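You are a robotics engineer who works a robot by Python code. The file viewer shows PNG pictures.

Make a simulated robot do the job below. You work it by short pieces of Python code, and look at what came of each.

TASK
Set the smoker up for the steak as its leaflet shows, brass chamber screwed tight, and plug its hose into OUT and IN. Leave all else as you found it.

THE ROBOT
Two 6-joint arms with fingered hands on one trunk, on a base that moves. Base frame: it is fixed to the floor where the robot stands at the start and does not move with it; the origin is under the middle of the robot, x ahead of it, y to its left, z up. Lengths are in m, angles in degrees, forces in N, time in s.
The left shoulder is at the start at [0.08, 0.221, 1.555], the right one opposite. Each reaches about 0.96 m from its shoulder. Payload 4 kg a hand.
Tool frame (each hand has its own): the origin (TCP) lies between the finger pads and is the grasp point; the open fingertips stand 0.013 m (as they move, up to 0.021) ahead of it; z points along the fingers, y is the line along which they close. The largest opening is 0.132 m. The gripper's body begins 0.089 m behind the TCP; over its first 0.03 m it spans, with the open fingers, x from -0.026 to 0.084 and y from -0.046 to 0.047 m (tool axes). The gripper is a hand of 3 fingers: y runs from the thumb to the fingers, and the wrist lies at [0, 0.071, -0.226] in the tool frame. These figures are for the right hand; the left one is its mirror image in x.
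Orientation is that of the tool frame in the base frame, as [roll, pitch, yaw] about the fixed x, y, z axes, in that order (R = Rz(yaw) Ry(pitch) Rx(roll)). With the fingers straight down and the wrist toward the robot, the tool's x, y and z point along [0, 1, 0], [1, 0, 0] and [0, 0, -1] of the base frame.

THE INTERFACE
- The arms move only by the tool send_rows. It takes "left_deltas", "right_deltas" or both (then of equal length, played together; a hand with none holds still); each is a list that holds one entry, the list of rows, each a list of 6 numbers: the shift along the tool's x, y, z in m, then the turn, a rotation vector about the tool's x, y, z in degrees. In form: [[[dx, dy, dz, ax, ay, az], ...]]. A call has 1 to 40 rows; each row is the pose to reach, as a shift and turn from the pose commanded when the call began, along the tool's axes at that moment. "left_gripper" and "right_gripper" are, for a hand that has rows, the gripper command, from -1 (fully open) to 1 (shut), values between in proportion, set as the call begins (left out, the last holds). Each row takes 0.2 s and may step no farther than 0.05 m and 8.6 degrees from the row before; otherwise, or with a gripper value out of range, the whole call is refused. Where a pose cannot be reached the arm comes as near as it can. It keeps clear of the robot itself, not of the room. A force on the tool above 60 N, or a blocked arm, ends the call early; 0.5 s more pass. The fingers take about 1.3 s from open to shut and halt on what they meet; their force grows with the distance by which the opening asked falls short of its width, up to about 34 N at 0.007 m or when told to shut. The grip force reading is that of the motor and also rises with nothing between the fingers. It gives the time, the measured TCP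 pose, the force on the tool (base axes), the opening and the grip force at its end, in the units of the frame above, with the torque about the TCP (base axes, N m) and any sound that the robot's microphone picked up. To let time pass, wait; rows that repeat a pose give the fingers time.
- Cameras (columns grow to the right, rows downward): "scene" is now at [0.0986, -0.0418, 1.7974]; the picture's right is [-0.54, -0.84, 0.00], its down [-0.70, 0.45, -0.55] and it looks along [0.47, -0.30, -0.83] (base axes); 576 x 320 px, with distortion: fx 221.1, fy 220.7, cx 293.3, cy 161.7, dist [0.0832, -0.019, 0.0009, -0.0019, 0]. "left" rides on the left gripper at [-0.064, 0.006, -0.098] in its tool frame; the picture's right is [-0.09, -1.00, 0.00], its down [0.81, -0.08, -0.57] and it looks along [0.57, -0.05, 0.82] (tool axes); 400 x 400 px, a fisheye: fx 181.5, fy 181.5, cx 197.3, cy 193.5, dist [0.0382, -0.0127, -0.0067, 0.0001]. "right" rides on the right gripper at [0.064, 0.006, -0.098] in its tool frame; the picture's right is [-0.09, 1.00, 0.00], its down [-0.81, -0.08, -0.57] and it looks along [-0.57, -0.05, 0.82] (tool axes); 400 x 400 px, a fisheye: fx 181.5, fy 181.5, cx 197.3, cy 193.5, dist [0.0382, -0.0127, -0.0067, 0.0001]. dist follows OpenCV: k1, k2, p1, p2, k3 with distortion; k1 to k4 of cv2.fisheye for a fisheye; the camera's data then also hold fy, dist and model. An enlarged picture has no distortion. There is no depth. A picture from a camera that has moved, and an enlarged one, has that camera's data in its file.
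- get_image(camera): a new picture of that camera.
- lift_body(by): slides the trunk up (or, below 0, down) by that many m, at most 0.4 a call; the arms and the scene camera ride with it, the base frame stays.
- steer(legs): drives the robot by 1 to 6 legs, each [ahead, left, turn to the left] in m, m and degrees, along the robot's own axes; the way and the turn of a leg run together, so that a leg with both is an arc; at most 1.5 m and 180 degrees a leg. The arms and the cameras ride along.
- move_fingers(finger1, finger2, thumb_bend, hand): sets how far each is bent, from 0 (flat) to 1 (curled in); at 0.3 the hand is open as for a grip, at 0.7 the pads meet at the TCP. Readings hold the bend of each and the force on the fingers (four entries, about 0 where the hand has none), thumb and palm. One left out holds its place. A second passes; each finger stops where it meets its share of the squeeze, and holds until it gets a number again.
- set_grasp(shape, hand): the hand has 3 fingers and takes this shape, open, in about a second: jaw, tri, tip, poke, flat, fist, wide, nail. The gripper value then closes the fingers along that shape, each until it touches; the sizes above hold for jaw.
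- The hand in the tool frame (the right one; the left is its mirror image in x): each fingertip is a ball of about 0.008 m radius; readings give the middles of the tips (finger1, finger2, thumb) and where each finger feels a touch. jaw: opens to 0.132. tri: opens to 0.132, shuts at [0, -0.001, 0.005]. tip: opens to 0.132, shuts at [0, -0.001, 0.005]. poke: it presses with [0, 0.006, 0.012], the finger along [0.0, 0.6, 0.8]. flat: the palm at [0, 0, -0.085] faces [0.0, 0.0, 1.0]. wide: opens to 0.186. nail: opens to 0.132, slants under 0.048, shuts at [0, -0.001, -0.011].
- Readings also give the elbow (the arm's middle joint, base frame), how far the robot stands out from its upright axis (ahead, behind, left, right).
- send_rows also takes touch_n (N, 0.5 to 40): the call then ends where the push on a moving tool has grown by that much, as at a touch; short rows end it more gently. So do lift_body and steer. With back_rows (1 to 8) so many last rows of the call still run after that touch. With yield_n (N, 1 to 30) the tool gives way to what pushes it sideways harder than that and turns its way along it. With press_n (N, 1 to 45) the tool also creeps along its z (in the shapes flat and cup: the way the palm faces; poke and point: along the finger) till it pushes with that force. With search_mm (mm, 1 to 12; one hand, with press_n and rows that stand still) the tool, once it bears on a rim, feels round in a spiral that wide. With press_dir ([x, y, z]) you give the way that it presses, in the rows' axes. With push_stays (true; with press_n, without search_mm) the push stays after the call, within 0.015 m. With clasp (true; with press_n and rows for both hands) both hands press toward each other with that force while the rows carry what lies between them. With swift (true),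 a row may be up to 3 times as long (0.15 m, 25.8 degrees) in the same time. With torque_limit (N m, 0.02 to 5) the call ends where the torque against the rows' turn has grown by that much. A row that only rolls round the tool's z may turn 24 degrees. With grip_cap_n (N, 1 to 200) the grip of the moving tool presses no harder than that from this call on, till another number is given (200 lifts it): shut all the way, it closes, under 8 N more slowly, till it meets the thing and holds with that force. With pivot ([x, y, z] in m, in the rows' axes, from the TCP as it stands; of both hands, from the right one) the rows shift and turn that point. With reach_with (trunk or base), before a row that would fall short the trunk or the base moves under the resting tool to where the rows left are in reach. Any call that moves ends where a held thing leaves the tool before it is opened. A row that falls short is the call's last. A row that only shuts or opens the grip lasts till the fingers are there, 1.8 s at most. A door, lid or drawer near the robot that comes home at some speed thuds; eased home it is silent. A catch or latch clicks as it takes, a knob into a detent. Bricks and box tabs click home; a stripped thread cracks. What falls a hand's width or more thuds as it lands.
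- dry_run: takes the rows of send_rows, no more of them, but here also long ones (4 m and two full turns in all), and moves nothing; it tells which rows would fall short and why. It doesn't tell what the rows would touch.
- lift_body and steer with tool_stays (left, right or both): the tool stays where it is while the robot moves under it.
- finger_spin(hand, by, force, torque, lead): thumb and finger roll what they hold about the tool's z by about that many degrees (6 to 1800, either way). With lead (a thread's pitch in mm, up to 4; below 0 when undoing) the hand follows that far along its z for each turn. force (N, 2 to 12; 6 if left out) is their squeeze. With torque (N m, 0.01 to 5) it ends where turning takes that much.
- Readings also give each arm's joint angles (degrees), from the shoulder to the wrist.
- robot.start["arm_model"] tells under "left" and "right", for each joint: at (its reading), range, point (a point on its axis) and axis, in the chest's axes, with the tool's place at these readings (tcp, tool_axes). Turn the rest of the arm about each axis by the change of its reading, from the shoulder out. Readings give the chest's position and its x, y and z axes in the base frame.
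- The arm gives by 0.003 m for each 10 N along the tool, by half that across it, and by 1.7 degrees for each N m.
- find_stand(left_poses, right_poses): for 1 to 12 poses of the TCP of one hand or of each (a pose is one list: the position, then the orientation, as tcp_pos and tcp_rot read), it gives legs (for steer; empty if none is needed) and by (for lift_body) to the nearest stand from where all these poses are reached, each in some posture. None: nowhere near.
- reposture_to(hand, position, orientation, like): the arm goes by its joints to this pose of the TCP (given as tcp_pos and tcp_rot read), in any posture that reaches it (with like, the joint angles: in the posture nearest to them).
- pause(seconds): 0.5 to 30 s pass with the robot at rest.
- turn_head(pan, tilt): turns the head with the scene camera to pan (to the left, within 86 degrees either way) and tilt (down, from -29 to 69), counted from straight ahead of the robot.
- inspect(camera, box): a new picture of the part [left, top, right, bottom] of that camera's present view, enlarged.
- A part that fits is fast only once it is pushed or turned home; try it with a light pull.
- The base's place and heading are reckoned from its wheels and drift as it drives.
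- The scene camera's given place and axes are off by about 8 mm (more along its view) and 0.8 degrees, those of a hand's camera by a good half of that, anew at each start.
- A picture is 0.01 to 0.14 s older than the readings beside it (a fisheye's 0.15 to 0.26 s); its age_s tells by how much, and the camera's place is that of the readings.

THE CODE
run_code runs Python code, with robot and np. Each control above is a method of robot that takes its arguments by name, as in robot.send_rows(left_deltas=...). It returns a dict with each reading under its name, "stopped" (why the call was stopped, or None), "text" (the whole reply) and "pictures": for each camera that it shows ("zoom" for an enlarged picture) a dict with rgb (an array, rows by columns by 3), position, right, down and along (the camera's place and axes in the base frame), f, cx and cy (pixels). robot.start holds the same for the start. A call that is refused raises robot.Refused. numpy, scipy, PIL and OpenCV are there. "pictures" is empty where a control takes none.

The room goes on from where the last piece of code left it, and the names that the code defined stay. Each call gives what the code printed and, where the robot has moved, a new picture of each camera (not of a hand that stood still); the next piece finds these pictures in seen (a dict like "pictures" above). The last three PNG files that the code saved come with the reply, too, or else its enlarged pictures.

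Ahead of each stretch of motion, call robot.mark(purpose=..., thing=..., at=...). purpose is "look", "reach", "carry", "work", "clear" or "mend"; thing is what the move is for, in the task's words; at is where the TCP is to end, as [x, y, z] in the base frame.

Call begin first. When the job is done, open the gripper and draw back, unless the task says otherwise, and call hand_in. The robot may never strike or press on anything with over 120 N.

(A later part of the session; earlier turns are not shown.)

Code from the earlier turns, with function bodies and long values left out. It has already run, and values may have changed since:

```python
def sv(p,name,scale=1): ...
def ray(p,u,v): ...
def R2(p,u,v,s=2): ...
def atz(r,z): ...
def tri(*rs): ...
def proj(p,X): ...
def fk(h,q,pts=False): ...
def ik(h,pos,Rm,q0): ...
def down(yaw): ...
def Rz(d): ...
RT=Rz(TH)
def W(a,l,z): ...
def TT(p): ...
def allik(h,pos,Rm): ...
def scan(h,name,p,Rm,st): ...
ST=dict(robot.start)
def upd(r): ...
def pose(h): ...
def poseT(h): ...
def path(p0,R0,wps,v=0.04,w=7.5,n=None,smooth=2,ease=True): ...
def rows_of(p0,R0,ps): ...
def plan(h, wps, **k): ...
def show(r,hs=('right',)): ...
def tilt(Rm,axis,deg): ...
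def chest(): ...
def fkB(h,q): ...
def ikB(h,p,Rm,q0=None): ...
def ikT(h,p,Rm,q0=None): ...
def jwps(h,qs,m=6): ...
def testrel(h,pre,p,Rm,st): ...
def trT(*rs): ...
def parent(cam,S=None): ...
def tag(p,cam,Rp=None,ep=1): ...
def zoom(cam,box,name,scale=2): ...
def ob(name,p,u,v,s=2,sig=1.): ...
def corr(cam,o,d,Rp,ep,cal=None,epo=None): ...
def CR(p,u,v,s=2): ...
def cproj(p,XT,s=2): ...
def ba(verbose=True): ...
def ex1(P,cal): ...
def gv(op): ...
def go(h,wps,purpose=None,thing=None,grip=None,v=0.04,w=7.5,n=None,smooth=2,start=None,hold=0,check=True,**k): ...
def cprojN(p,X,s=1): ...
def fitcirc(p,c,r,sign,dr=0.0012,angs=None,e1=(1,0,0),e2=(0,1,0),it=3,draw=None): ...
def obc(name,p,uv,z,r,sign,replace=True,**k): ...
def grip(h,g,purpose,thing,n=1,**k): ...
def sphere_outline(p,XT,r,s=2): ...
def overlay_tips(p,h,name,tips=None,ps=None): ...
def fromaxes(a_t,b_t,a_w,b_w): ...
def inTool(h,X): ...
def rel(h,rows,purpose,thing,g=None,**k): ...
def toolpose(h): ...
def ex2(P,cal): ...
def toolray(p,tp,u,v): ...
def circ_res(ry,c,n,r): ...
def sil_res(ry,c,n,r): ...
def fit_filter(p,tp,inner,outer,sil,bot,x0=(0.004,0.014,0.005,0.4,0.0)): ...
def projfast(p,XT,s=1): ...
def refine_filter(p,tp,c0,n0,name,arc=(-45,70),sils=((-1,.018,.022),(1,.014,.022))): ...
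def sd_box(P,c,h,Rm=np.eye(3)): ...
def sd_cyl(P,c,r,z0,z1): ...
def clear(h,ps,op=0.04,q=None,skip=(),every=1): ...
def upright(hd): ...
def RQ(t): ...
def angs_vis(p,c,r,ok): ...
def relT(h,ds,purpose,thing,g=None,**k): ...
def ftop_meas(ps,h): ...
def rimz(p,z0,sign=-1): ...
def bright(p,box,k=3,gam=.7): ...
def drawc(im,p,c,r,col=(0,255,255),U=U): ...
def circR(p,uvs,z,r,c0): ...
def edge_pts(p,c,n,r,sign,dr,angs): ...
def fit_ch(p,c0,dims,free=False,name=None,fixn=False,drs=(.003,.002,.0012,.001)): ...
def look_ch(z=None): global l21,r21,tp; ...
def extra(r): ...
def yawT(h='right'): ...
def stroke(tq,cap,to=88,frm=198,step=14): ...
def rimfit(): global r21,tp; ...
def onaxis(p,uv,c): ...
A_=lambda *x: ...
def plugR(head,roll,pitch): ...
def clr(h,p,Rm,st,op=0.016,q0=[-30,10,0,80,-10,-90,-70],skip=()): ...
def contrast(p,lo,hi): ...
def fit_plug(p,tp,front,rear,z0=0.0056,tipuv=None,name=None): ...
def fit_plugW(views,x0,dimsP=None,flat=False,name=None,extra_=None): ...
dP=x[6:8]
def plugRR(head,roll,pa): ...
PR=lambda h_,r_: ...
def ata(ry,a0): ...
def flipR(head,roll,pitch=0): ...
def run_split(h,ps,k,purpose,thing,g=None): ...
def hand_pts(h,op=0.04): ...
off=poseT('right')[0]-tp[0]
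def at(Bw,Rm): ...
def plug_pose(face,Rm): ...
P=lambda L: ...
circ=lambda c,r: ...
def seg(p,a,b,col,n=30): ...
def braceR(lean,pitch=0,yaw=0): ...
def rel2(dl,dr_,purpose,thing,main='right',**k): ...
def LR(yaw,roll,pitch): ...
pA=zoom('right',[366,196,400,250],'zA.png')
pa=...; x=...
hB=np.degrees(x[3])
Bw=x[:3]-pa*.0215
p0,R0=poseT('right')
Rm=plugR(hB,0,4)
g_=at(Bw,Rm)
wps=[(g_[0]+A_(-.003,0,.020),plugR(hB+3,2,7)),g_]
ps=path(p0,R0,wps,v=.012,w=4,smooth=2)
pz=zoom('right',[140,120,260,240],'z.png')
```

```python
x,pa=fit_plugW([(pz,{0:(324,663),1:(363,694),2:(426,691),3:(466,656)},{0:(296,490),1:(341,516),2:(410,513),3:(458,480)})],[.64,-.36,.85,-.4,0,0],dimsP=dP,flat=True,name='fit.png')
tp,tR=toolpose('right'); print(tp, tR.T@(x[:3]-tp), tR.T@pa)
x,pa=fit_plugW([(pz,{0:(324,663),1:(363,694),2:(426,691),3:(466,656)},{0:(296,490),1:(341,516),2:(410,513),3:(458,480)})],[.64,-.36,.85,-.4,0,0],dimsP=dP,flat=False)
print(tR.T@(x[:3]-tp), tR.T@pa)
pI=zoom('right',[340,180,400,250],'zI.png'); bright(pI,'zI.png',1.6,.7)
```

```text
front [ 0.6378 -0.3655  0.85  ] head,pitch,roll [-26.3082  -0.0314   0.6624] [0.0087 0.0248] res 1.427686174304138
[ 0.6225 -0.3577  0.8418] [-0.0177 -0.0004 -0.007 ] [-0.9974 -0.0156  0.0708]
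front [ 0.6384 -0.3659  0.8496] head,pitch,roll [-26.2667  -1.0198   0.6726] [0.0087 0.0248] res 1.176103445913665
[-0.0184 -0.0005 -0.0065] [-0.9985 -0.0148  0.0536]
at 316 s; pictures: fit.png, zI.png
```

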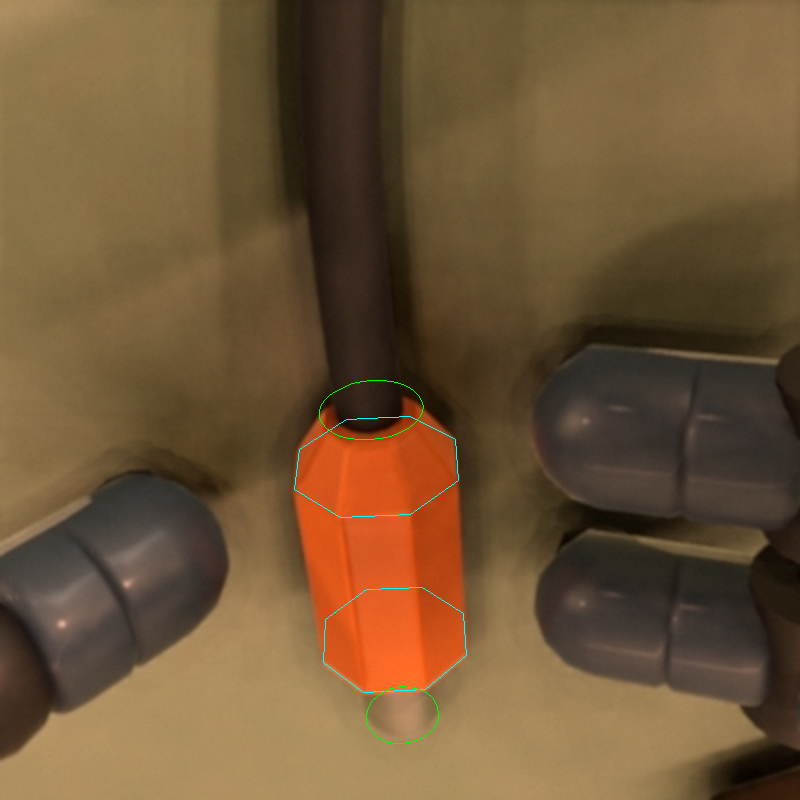

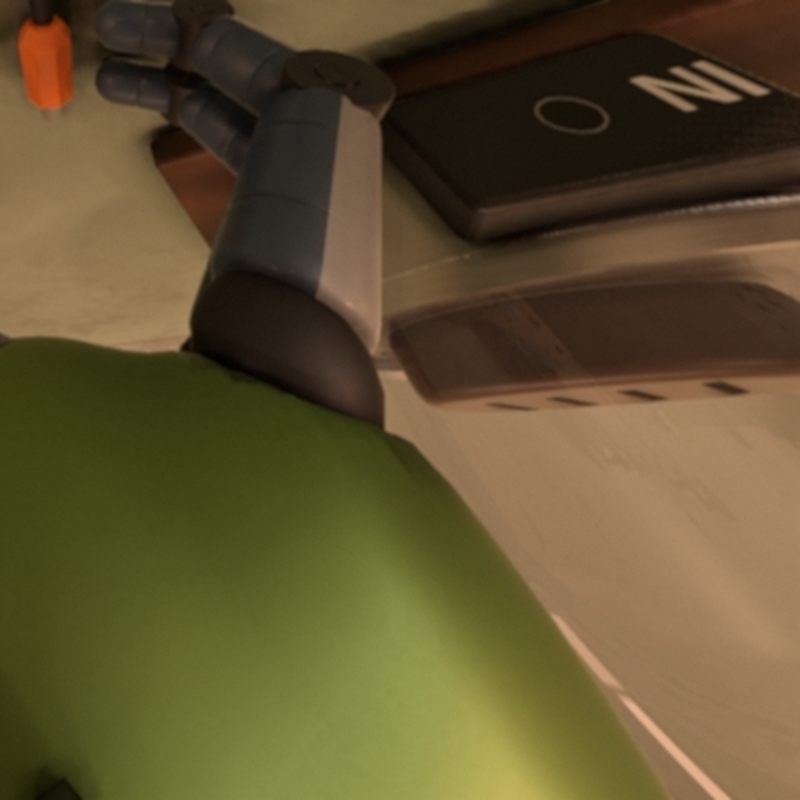

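```python
pI1=pI
r=rel('right',[[.003,0,.0005]]*4,'reach','hose plug for IN',press_n=3)
r=grip('right',1,'reach','hose plug for IN',n=3,grip_cap_n=5,press_n=3)
print(r.get('right_touch'))
pz=zoom('right',[140,120,260,240],'z.png')
```

```text
stopped: None t 317.4 []
right T [ 0.6197 -0.3573  0.8388] y [0.4274 0.9041 0.    ] z [ 0.0646 -0.0306 -0.9974] F [ 0.3423 -0.9449  3.9   ] M [-0.1238  0.0409  0.04  ] open 0.0325 grip 0.0 q [-29.3, 12.3, 0.0, 70.8, -26.7, -113.4, -37.6]
[[0.0123, 0.0242, -0.0117], [-0.0118, 0.0249, -0.0109], [-0.0002, -0.025, -0.0116]] [0.1, 0.0, 0.0, 0.1, 3.4, 0.1] [None, None, [0.0047, -0.0244, -0.0022]]
stopped: None t 319.2 []
right T [ 0.6194 -0.3577  0.839 ] y [0.4274 0.9041 0.    ] z [ 0.0646 -0.0306 -0.9974] F [-0.3107 -1.6259  3.6   ] M [-0.0195  0.0363  0.03  ] open 0.0106 grip 5.2 q [-29.3, 12.2, 0.0, 71.0, -26.8, -113.4, -37.7]
[[0.0125, 0.0118, -0.0114], [-0.0126, 0.0132, -0.0107], [0.0004, -0.0156, -0.0124]] [1.3, 3.3, 0.1, 0.1, 7.4, 0.0]
[[0.0083, 0.0057, -0.0113], [-0.0114, 0.0084, -0.0094], [0.0022, -0.0101, -0.0086]]
at 319 s; pictures: scene, right, z.png
```

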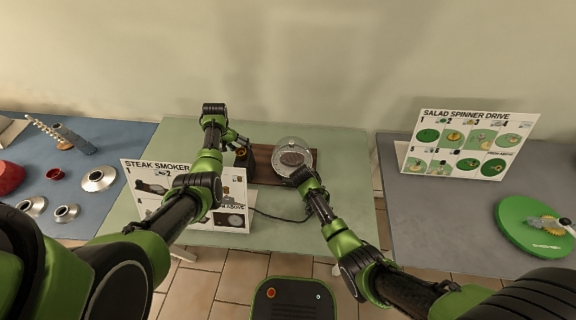

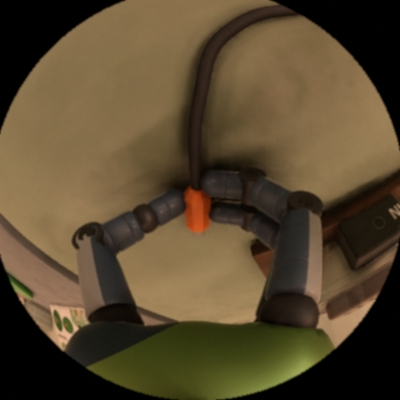

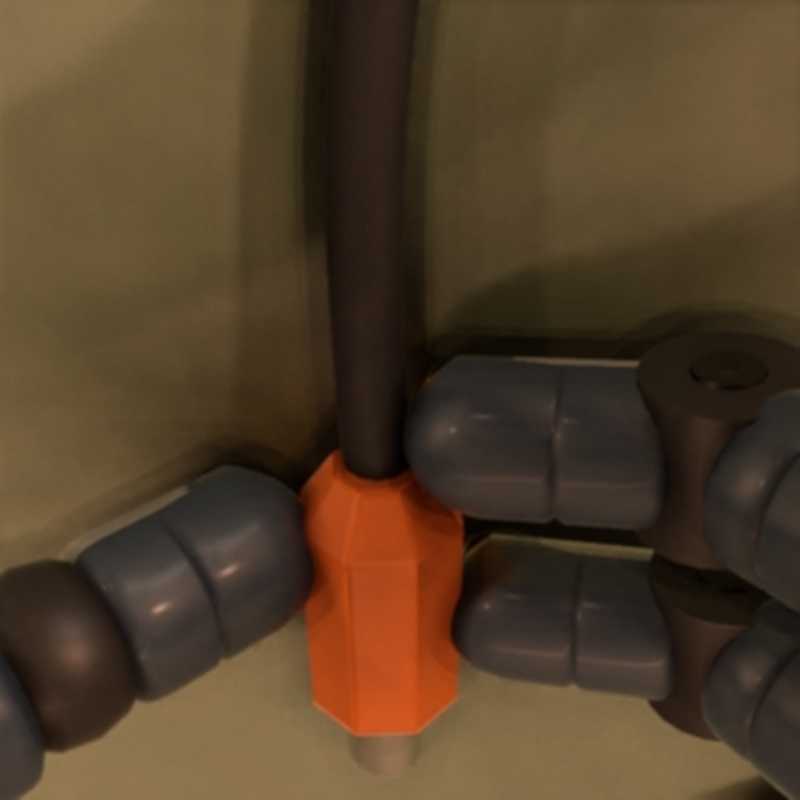

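```python
V=[(pz,{0:(314,704),1:(354,736),2:(419,734),3:(458,700)},{1:(345,566),2:(416,564),3:(463,531)})]
tp,tR=toolpose('right')
for fl in(True,False):
    x,pa=fit_plugW(V,[.64,-.36,.85,-.4,0,0],dimsP=dP,flat=fl,name='fit.png'); print(tp,tR.T@(x[:3]-tp), tR.T@pa)
```

```text
front [ 0.6393 -0.3693  0.85  ] head,pitch,roll [-29.4949  -0.0451  -0.7641] [0.0087 0.0248] res 2.2431663735465737
[ 0.6203 -0.3581  0.84  ] [-0.0226 -0.0019 -0.0084] [-0.995  -0.0703  0.0705]
front [ 0.6379 -0.3685  0.8515] head,pitch,roll [-29.443   -0.0532  -0.5257] [0.0087 0.0248] res 1.4188633955802832
[ 0.6203 -0.3581  0.84  ] [-0.0211 -0.0018 -0.01  ] [-0.9951 -0.0694  0.0703]
at 319 s; pictures: fit.png
```

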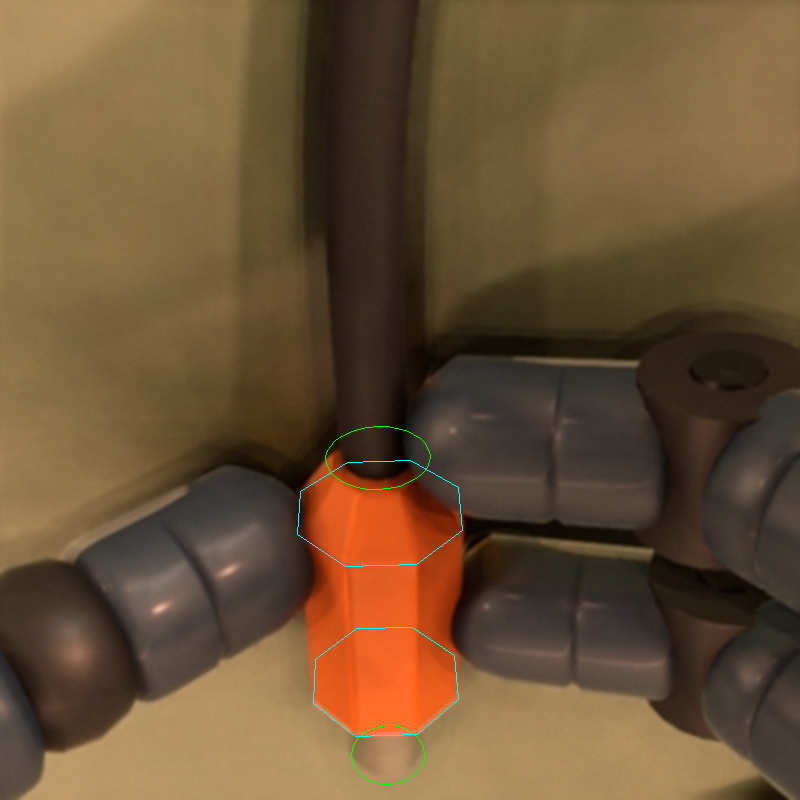

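```python
r=grip('right',1,'reach','hose plug for IN',n=4,grip_cap_n=18)
print(r.get('right_touch'))
pz=zoom('right',[140,120,260,240],'z.png')
pI=zoom('right',[366,208,392,234],'zI.png'); bright(pI,'zI.png',1.8,.7)
```

```text
stopped: None t 320.1 []
right T [ 0.6208 -0.3555  0.8386] y [0.4271 0.9042 0.0035] z [ 0.0661 -0.0274 -0.9974] F [-0.5093 -0.0257  0.4   ] M [-0.0097 -0.0025 -0.01  ] open 0.0108 grip 12.0 q [-29.4, 12.3, 0.0, 70.7, -26.7, -113.2, -37.6]
[[0.0122, 0.0106, -0.0113], [-0.0121, 0.013, -0.0103], [-0.0001, -0.0134, -0.0133]] [4.1, 7.1, 0.0, 0.0, 12.4, 0.0]
[[0.0079, 0.0056, -0.0124], [-0.0107, 0.008, -0.0108], [-0.0006, -0.0082, -0.0125]]
at 320 s; pictures: scene, z.png, zI.png
```

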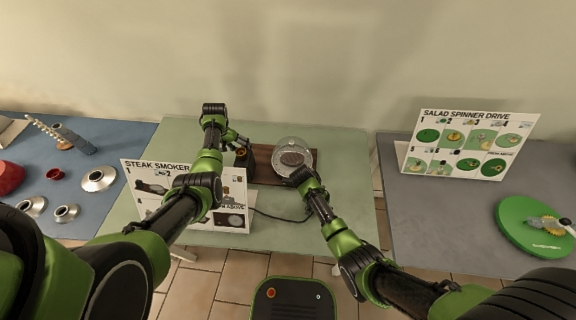

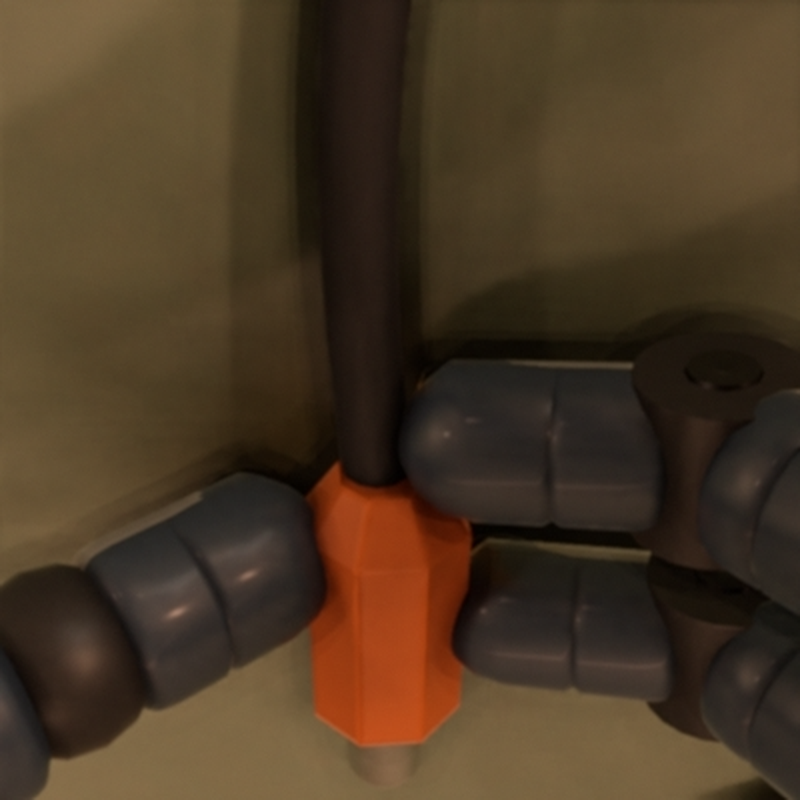

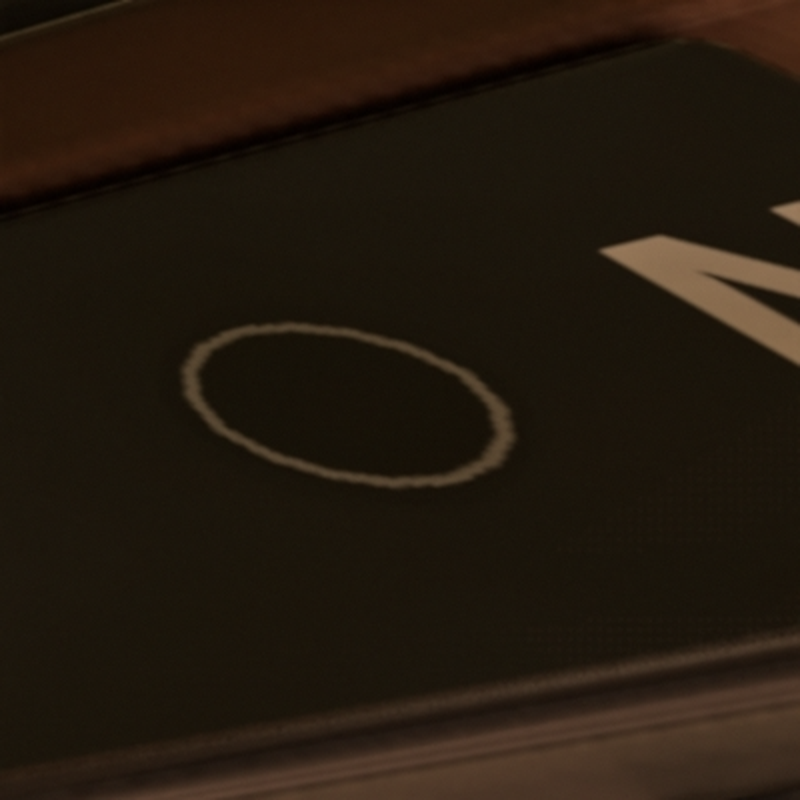

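```python
V=[(pz,{0:(315,715),1:(360,745),2:(424,743),3:(461,707)},{1:(358,574),2:(429,571),3:(471,537)})]
tp,tR=toolpose('right')
for fl in(True,False):
    x,pa=fit_plugW(V,[.64,-.36,.85,-.4,0,0],dimsP=dP,flat=fl,name='fit.png'); print(tp,tR.T@(x[:3]-tp), tR.T@pa)
FtB=tR.T@(x[:3]-tp); patB=tR.T@pa
o,d=CR(pI,348,405); print('IN ray',o,d,[(a_,(o+d*(a_-o[0])/d[0]).round(4)) for a_ in(.697,.699,.701)])
IN=A_(.699,-.235,.876)
def poseB(face,head,roll):
    Rm=plugRR(head,roll,patB); return (np.array(face)-Rm@FtB+off,Rm)
p0,R0=poseT('right')
e_=poseB(IN+A_(-.034,0,0),-1,3); print(e_, e_[1]@patB)
wps=[(p0+A_(0,0.002,.018),tilt(R0,(0,1,0),-2)),((p0+e_[0])/2+A_(-.006,0,.016),plugR(-8,3,6)),e_]
ps=path(p0,R0,wps,v=.016,w=4,smooth=2)
_=clear('right',ps,op=.011)
```

```text
front [ 0.6409 -0.3694  0.85  ] head,pitch,roll [-30.785   -0.0769  -4.0813] [0.0087 0.0248] res 3.2585289876094214
[ 0.6215 -0.3581  0.8392] [-0.0231 -0.0019 -0.0092] [-0.993  -0.0955  0.0695]
front [ 0.6395 -0.3686  0.8517] head,pitch,roll [-30.7437  -0.6749  -3.7889] [0.0087 0.0248] res 1.2871278984782215
[ 0.6215 -0.3581  0.8392] [-0.0216 -0.0017 -0.011 ] [-0.9937 -0.0947  0.0591]
IN ray [ 0.5569 -0.3204  0.9355] [ 0.8078  0.4842 -0.3361] [(0.697, array([ 0.697 , -0.2364,  0.8772])), (0.699, array([ 0.699 , -0.2352,  0.8764])), (0.701, array([ 0.701 , -0.234 ,  0.8755]))]
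(array([ 0.644 , -0.2334,  0.8639]), array([[-0.9952, -0.0773,  0.06  ],
       [-0.0743,  0.9959,  0.0512],
       [-0.0638,  0.0465, -0.9969]])) [ 0.9998 -0.0175 -0.    ]
0 [ 0.621 -0.355  0.847] [ -29   12   73  -27 -114  -38] 0.0 {'table': (0.008, 0), 'board': (0.047, 5)}
1 [ 0.621 -0.348  0.855] [ -30   11   75  -28 -114  -39] 0.0 {'table': (0.016, 0), 'board': (0.05, 5), 'inbox': (0.047, 6)}
2 [ 0.622 -0.339  0.859] [ -32   11   76  -29 -114  -40] 0.0 {'table': (0.02, 0), 'inbox': (0.043, 6)}
3 [ 0.623 -0.328  0.861] [ -33   12   75  -29 -113  -42] 0.0 {'table': (0.022, 0), 'inbox': (0.041, 6)}
4 [ 0.624 -0.316  0.863] [ -34   12   75  -30 -112  -44] 0.0 {'table': (0.025, 0), 'inbox': (0.042, 6)}
5 [ 0.626 -0.304  0.865] [ -35   13   75  -31 -111  -46] 0.0 {'table': (0.027, 8), 'inbox': (0.044, 6)}
6 [ 0.628 -0.292  0.866] [ -36   14   74  -31 -110  -48] 0.0 {'table': (0.028, 8), 'inbox': (0.044, 5)}
7 [ 0.631 -0.28   0.866] [ -38   15   72  -31 -108  -50] 0.0 {'table': (0.028, 8), 'inbox': (0.042, 5)}
8 [ 0.634 -0.267  0.866] [ -38   17   70  -32 -107  -51] 0.0 {'table': (0.027, 8), 'inbox': (0.04, 5)}
9 [ 0.638 -0.254  0.865] [ -39   18   67  -32 -106  -52] 0.0 {'table': (0.026, 8), 'board': (0.049, 4), 'inbox': (0.038, 5)}
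10 [ 0.642 -0.241  0.864] [ -40   20   64  -32 -104  -54] 0.0 {'leaflet': (0.039, 23), 'table': (0.026, 8), 'board': (0.046, 4), 'inbox': (0.035, 5)}
11 [ 0.644 -0.233  0.864] [ -41   22   62  -32 -103  -54] 0.0 {'leaflet': (0.032, 23), 'table': (0.025, 8), 'board': (0.044, 4), 'inbox': (0.034, 5)}
at 320 s; pictures: fit.png
```

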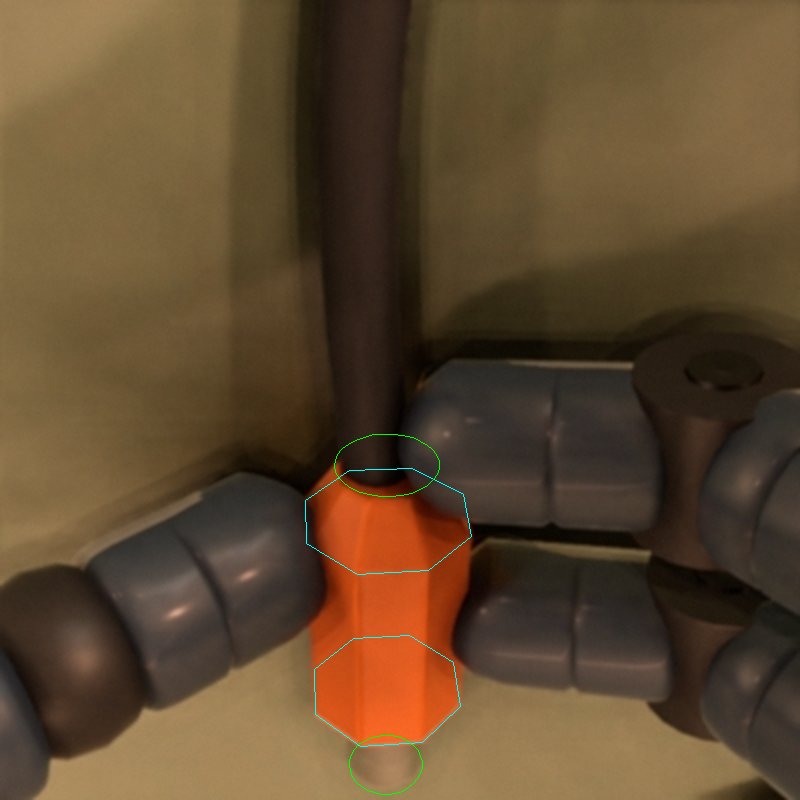

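```python
wps[-1]=poseB(IN+A_(-.031,0,0),-1,3)
r=go('right',wps,'carry','hose plug for IN',v=.016,w=4,smooth=2)
print(ST['right_fingertips'],ST['right_finger forces'],r.get('right_touch'))
pz=zoom('right',[150,170,250,270],'z.png'); bright(pz,'z.png',1.6,.7)
pw=zoom('right',[70,130,330,330],'zw.png'); bright(pw,'zw.png',1.6,.7)
```

```text
stopped: None t 323.0 []
right T [ 0.6465 -0.2343  0.8623] y [-0.0777  0.996   0.0435] z [ 0.061   0.0483 -0.997 ] F [ 0.2196 -0.4602  0.2   ] M [ 0.0171 -0.0266  0.04  ] open 0.0106 grip 12.5 q [-40.9, 21.3, 0.0, 62.6, -32.4, -103.7, -54.2]
[[0.0122, 0.0106, -0.0113], [-0.0123, 0.0138, -0.0098], [-0.0001, -0.0134, -0.0133]] [3.9, 6.6, 0.1, 0.1, 11.4, 0.1] [[0.0087, 0.0062, -0.0129], [-0.0114, 0.0081, -0.0111], [-0.0005, -0.0077, -0.0133]]
at 323 s; pictures: scene, right, z.png, zw.png
```

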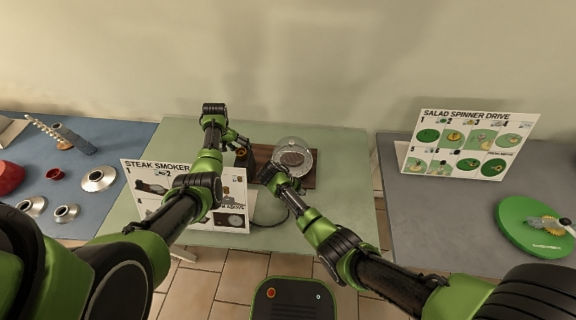

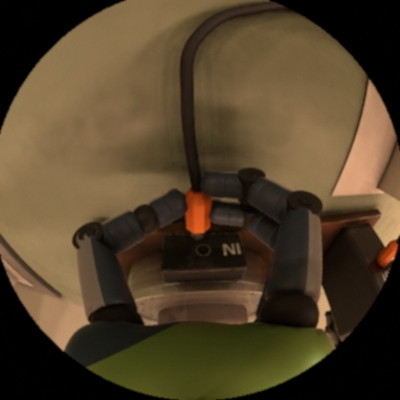

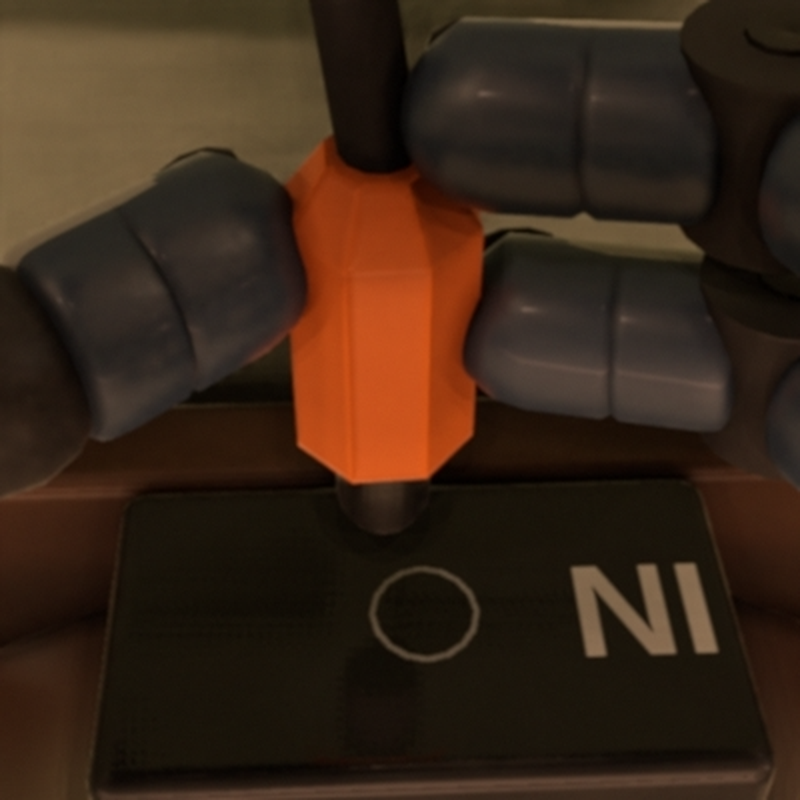

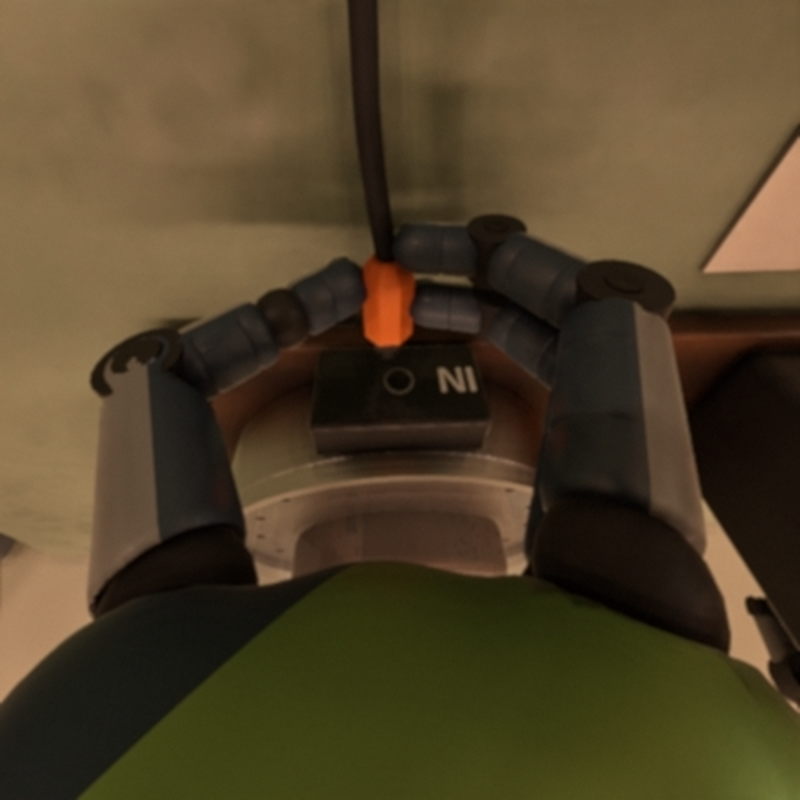

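```python
V=[(pz,{0:(297,443),1:(353,484),2:(428,482),3:(474,437)},{1:(349,273),2:(431,271),3:(484,226)})]
tp,tR=toolpose('right')
x,pa=fit_plugW(V,[.668,-.235,.876,0,0,0],dimsP=dP,flat=False,name='fit.png'); print(tp,tR.T@(x[:3]-tp), tR.T@pa, FtB,patB)
o,d=CR(pz,425,614); o1,d1=CR(pI,348,405)
A2=np.c_[d,-d1]; s_=np.linalg.lstsq(A2,o1-o,rcond=None)[0]; print('tri',o+d*s_[0],o1+d1*s_[1])
print([(a_,(o+d*(a_-o[0])/d[0]).round(4)) for a_ in(.697,.699,.701)])
def hz(p,uv,z): o,d=CR(p,*uv); return o+d*(z-o[2])/d[2]
for nm,uvs,z in(('box bottom',[(140,494),(688,478)],.852),('board bottom',[(190,402),(500,392)],.841),('text',[(586,657),(718,653)],.883)):
    P_=[hz(pz,uv,z) for uv in uvs]; v=P_[1]-P_[0]; print(nm,np.round(P_,4),np.degrees(np.arctan2(-v[0],v[1])))
P_=[hz(pw,uv,.841) for uv in[(168,322),(790,312)]]; v=P_[1]-P_[0]; print(np.round(P_,4),np.degrees(np.arctan2(-v[0],v[1])))
# ring size check
for uv in[(371,614),(479,614),(425,567),(425,661)]:
    o_,d_=CR(pz,*uv); print((o_+d_*(.699-o_[0])/d_[0]).round(4))
pp=zoom('right',[172,184,228,240],'zp.png')
```

```text
front [ 0.6662 -0.2367  0.8765] head,pitch,roll [-0.6166 -0.5104 -1.1271] [0.0087 0.0248] res 2.032408019068954
[ 0.6459 -0.2361  0.8639] [-0.021  -0.0017 -0.0114] [-0.9946 -0.0886  0.0546] [-0.0216 -0.0017 -0.011 ] [-0.9937 -0.0947  0.0591]
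tri [ 0.7024 -0.2326  0.874 ] [ 0.7029 -0.2329  0.8748]
[(0.697, array([ 0.697 , -0.2328,  0.8775])), (0.699, array([ 0.699 , -0.2327,  0.8762])), (0.701, array([ 0.701 , -0.2326,  0.8749]))]
box bottom [[ 0.7069 -0.267   0.852 ]
 [ 0.7082 -0.1975  0.852 ]] -1.0789434034832885
board bottom [[ 0.7023 -0.261   0.841 ]
 [ 0.7028 -0.2206  0.841 ]] -0.6457675905600901
text [[ 0.6977 -0.2164  0.883 ]
 [ 0.698  -0.2025  0.883 ]] -1.3838898357645286
[[ 0.696  -0.3402  0.841 ]
 [ 0.7066 -0.0309  0.841 ]] -1.9594453176017574
[ 0.699  -0.2386  0.8759]
[ 0.699  -0.2269  0.8765]
[ 0.699  -0.2323  0.8702]
[ 0.699  -0.2331  0.8818]
at 323 s; pictures: fit.png, zp.png
```

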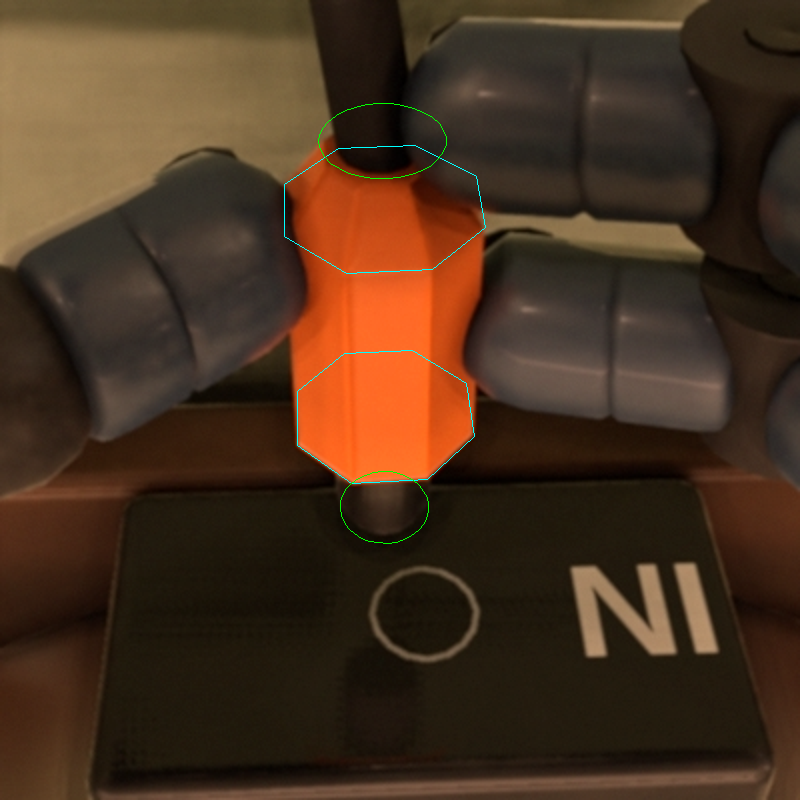

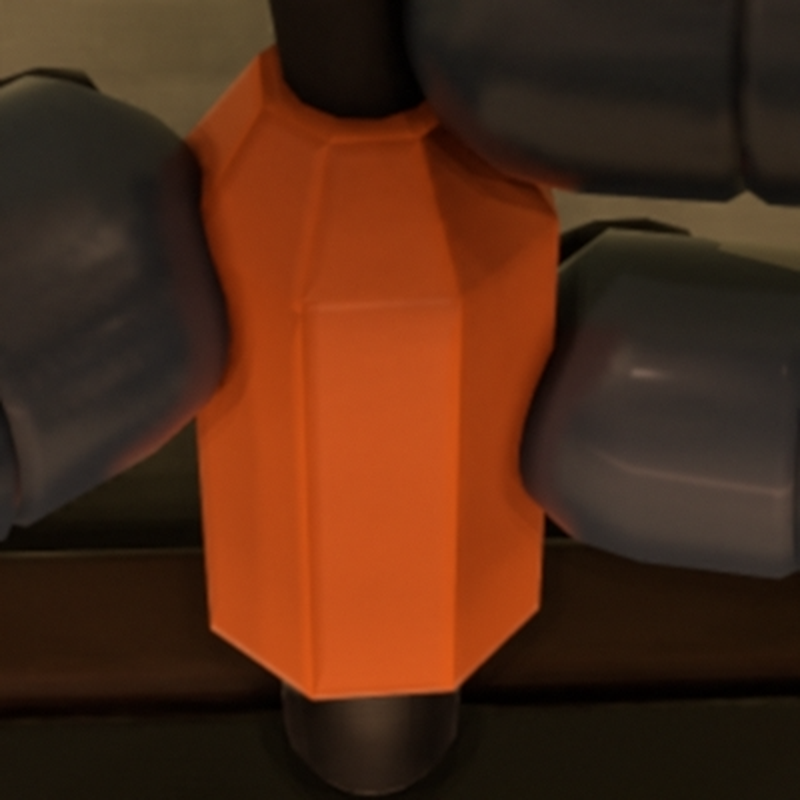

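```python
pz0=pz
ds=[(.004,.002,-.001,0,0,-.4),(.009,.0043,-.002,0,0,-.9),(.014,.0049,-.002,0,0,-.9)]+[(.014+.002*i,.0049-.000052*i,-.002,0,0,-.9) for i in range(1,11)]
r=relT('right',ds,'carry','hose plug for IN',touch_n=3)
extra(r)
pz=zoom('right',[150,170,250,270],'z.png'); bright(pz,'z.png',2,.7)
```

```text
stopped: stopped in row 6 (right hand): the force on the tool changed by as much as was asked; the commanded pose now lies on the row's line, as far along as the tool got t 324.8 []
right T [ 0.6615 -0.2305  0.8617] y [-0.064   0.9968  0.0488] z [ 0.0596  0.0526 -0.9968] F [-2.0125 -0.1998 -0.8   ] M [ 0.0243 -0.0145  0.01  ] open 0.0108 grip 17.1 q [-40.0, 24.5, 0.0, 57.4, -31.8, -101.8, -53.0]
[[0.0122, 0.0106, -0.0113], [-0.0115, 0.014, -0.0108], [-0.0001, -0.0146, -0.0137]] [5.0, 8.1, 0.1, 0.0, 15.3, 0.0] [[0.0082, 0.0061, -0.0121], [-0.01, 0.0085, -0.0108], [-0.0012, -0.0086, -0.013]]
['t: 324.8', "right joints allow a turn about the tool's z of: [230.0, -110.0]", "stopped in row 6 (right hand): the force on the tool changed by as much as was asked; the commanded pose now lies on the row's line, as far along as the tool got"]
at 325 s; pictures: scene, right, z.png
```

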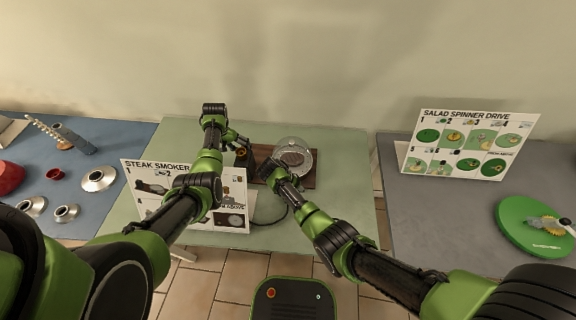

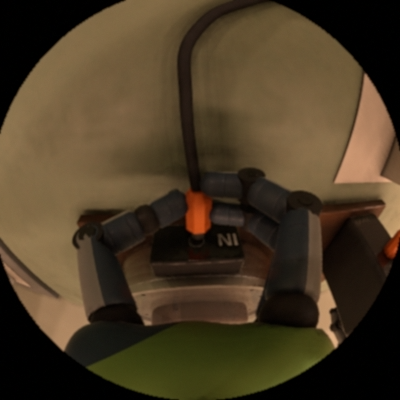

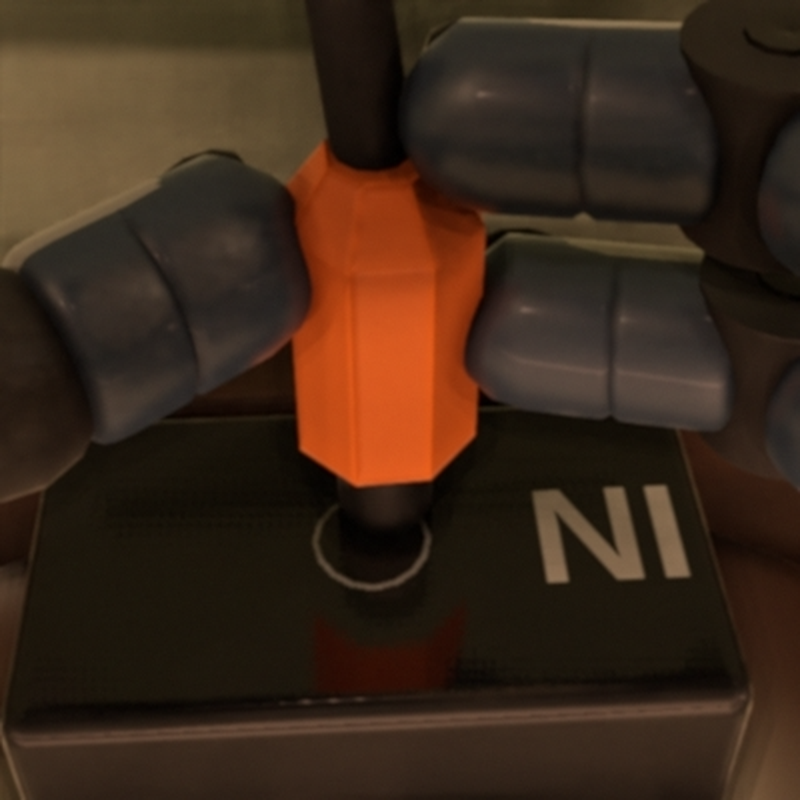

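```python
V=[(pz,{0:(300,448),1:(358,486),2:(432,482),3:(477,435)},{1:(352,273),2:(435,269),3:(485,224)})]
tp,tR=toolpose('right')
x,pa=fit_plugW(V,[.68,-.235,.876,0,0,0],dimsP=dP,flat=False,name='fit.png'); print(tp,tR.T@(x[:3]-tp), tR.T@pa)
tip=x[:3]+pa*.0135; print('tip',tip)
o,d=CR(pz,372,542); rc=o+d*(tip[0]-o[0])/d[0]; print('ring',rc,rc-tip)
for uv in[(315,543),(429,540),(372,588)]:
    o_,d_=CR(pz,*uv); print((o_+d_*(tip[0]-o_[0])/d_[0]).round(4))
pp=zoom('right',[172,215,228,265],'zp.png'); bright(pp,'zp.png',3,.65)
```

```text
front [ 0.6824 -0.2323  0.874 ] head,pitch,roll [-1.266  -0.7745 -2.805 ] [0.0087 0.0248] res 1.895088203928974
[ 0.662  -0.2313  0.8613] [-0.0211 -0.0017 -0.0114] [-0.9955 -0.0825  0.0465]
tip [ 0.6959 -0.2326  0.8741]
ring [ 0.6959 -0.2342  0.878 ] [ 0.     -0.0016  0.0038]
[ 0.6959 -0.2398  0.8777]
[ 0.6959 -0.2287  0.8781]
[ 0.6959 -0.2345  0.8832]
at 325 s; pictures: fit.png, zp.png
```

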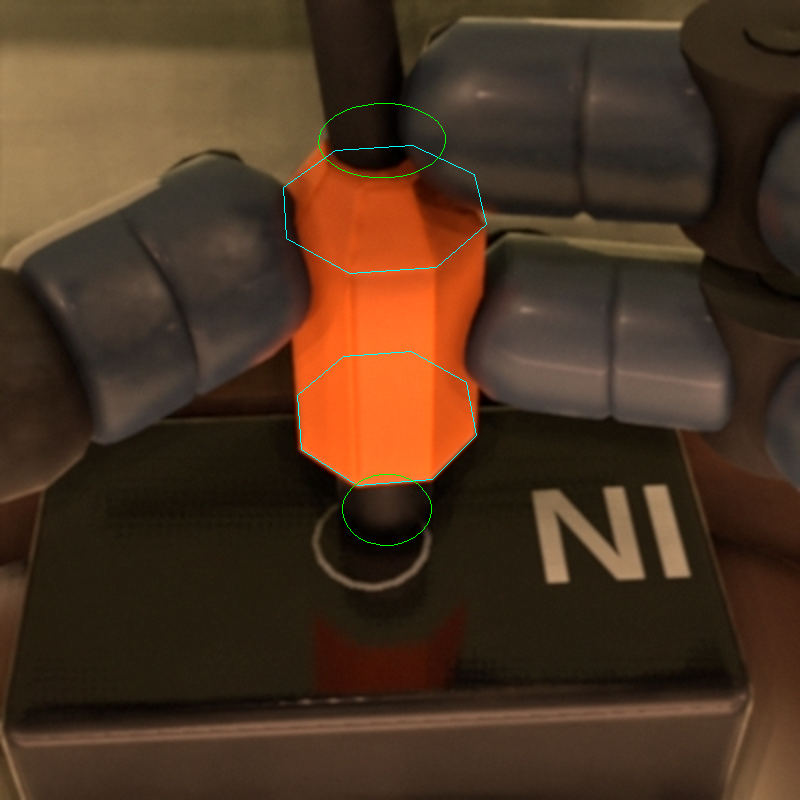

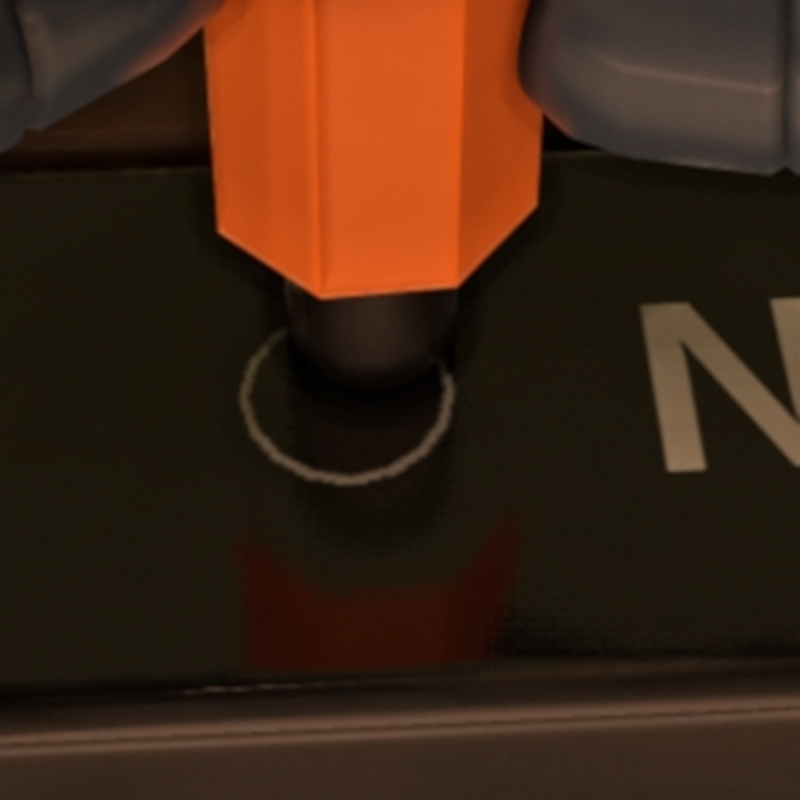

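```python
zt=x[2]+.008
P1=hz(pp,(390,293),zt); P2=hz(pp,(385,592),zt); print(P1,P2,'gap',(P2-P1)/2)
aw=(P1[0]+P2[0])/2
o,d=CR(pp,348,397); rc=o+d*(aw-o[0])/d[0]; foot=x[:3]+pa*(aw-x[0])/pa[0]; print(aw,rc,foot,rc-foot)
v=P2-P1; print('normal heading',np.degrees(np.arctan2(v[1],v[0])))
```

```text
[ 0.6825 -0.2319  0.882 ] [ 0.7077 -0.2328  0.882 ] gap [ 0.0126 -0.0005  0.    ]
0.6950954297566166 [ 0.6951 -0.2342  0.8784] [ 0.6951 -0.2326  0.8741] [ 0.     -0.0016  0.0043]
normal heading -2.140874111911972
at 325 s; pictures: none, as the robot has not moved
```

```python
ds=[(-.0015,-.0006,.002,0,0,-.3),(-.0015,-.0012,.0041,0,0,-.6),(0,-.0013,.0041,0,0,-.6)]+[(.002*i,-.0013-.00007*i,.0041,0,0,-.6) for i in range(1,9)]
r=relT('right',ds,'work','hose plug into IN',touch_n=6)
extra(r)
pz=zoom('right',[150,170,250,270],'z.png'); bright(pz,'z.png',2,.7)
```

```text
stopped: stopped in row 10 (right hand): the force on the tool changed by as much as was asked; the commanded pose now lies on the row's line, as far along as the tool got t 328.0 []
right T [ 0.6701 -0.2326  0.8636] y [-0.0535  0.9975  0.047 ] z [ 0.0603  0.0502 -0.9969] F [-2.6946  0.8654 -1.5   ] M [-0.0119 -0.0752  0.03  ] open 0.0099 grip 18.0 q [-39.3, 25.6, 0.0, 56.4, -31.9, -101.7, -53.3]
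[[0.0122, 0.0106, -0.0113], [-0.0124, 0.0144, -0.0101], [0.0, -0.0134, -0.0142]] [6.1, 9.4, 0.1, 0.0, 16.3, 0.0] [[0.0082, 0.0059, -0.0119], [-0.0111, 0.0083, -0.0104], [0.0001, -0.0075, -0.013]]
['t: 328.0', "right joints allow a turn about the tool's z of: [230.0, -110.0]", "stopped in row 10 (right hand): the force on the tool changed by as much as was asked; the commanded pose now lies on the row's line, as far along as the tool got"]
at 328 s; pictures: scene, right, z.png
```

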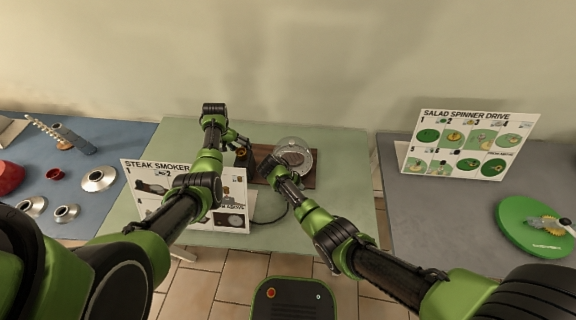

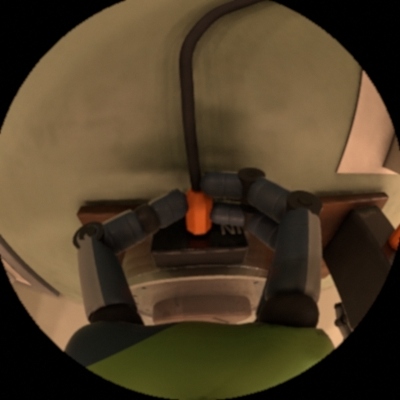

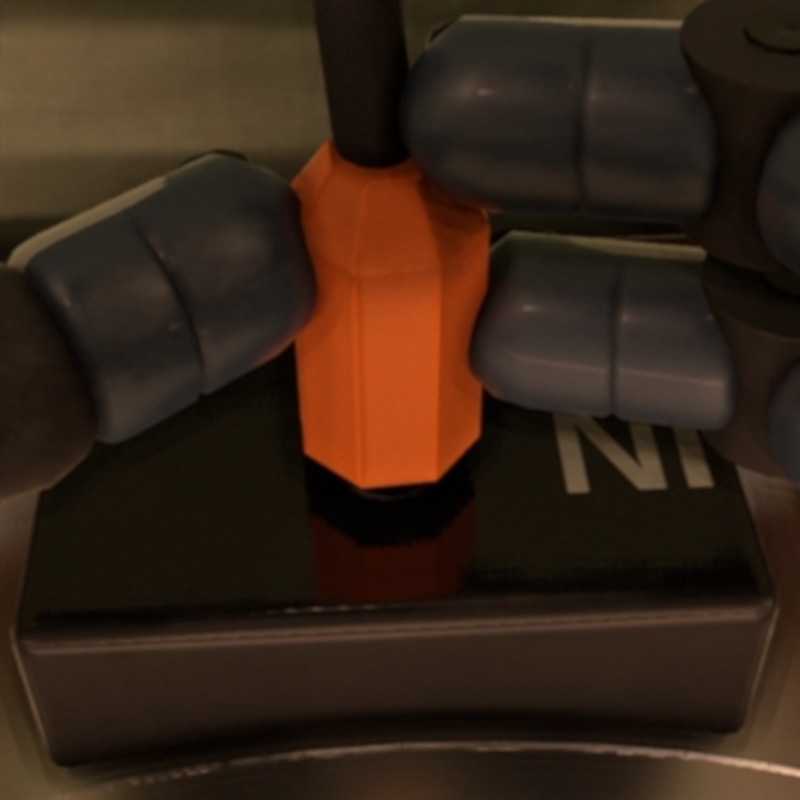

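```python
pz1=pz
Rm=poseT('right')[1]; axT=A_(1,-.035,0); axT/=np.linalg.norm(axT)
rows=[]; N=9
for i in range(1,N+1):
    t=i/N; amp=2.6*min(1,i/2,(N-i)/2); ph=2*np.pi*i/6; s=min(1,i/2)
    d=A_(0,.0002*s,.0003*s)
    rv=A_(5*np.sin(np.pi*t),amp*np.sin(ph),-amp*np.cos(ph))
    rows.append([float(v) for v in list(Rm.T@d)+list(Rm.T@rv)])
rows+=[rows[-1]]*2
pv=[-.029,-.0023,-.011]
print(robot.dry_run(right_deltas=[rows],pivot=pv)['text'][:60])
robot.mark(purpose='work',thing='hose plug into IN',at=(RT@(poseT('right')[0]+axT*.005)).round(4).tolist())
r=robot.send_rows(right_deltas=[rows],pivot=pv,press_n=15,press_dir=[float(v) for v in Rm.T@axT],grip_cap_n=24)
show(r,('right',)); extra(r)
print(ST['right_finger forces'],r.get('right_touch'),(RT.T@np.array(r['right_mean force'])).round(1))
pz=zoom('right',[150,170,250,270],'z.png'); bright(pz,'z.png',2,.7)
```

```text
every row is in reach
right fingertips at the last pose, as 
stopped: None t 330.5 []
right T [ 0.6758 -0.2317  0.8643] y [-0.0531  0.9977  0.0418] z [ 0.0588  0.0449 -0.9973] F [-15.4738   0.0043   2.    ] M [ 0.0708 -0.1574  0.03  ] open 0.0103 grip 24.2 q [-38.8, 27.2, 0.0, 53.7, -32.1, -100.8, -53.2]
['t: 330.5', "right joints allow a turn about the tool's z of: [230.0, -110.0]", 'heard: snap']
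[11.0, 12.3, 0.0, 0.0, 24.2, 0.0] [[0.0089, 0.006, -0.0118], [-0.011, 0.0091, -0.0116], [-0.0002, -0.0068, -0.0127]] [-12.8  -1.2   1.2]
at 331 s; pictures: scene, right, z.png
```

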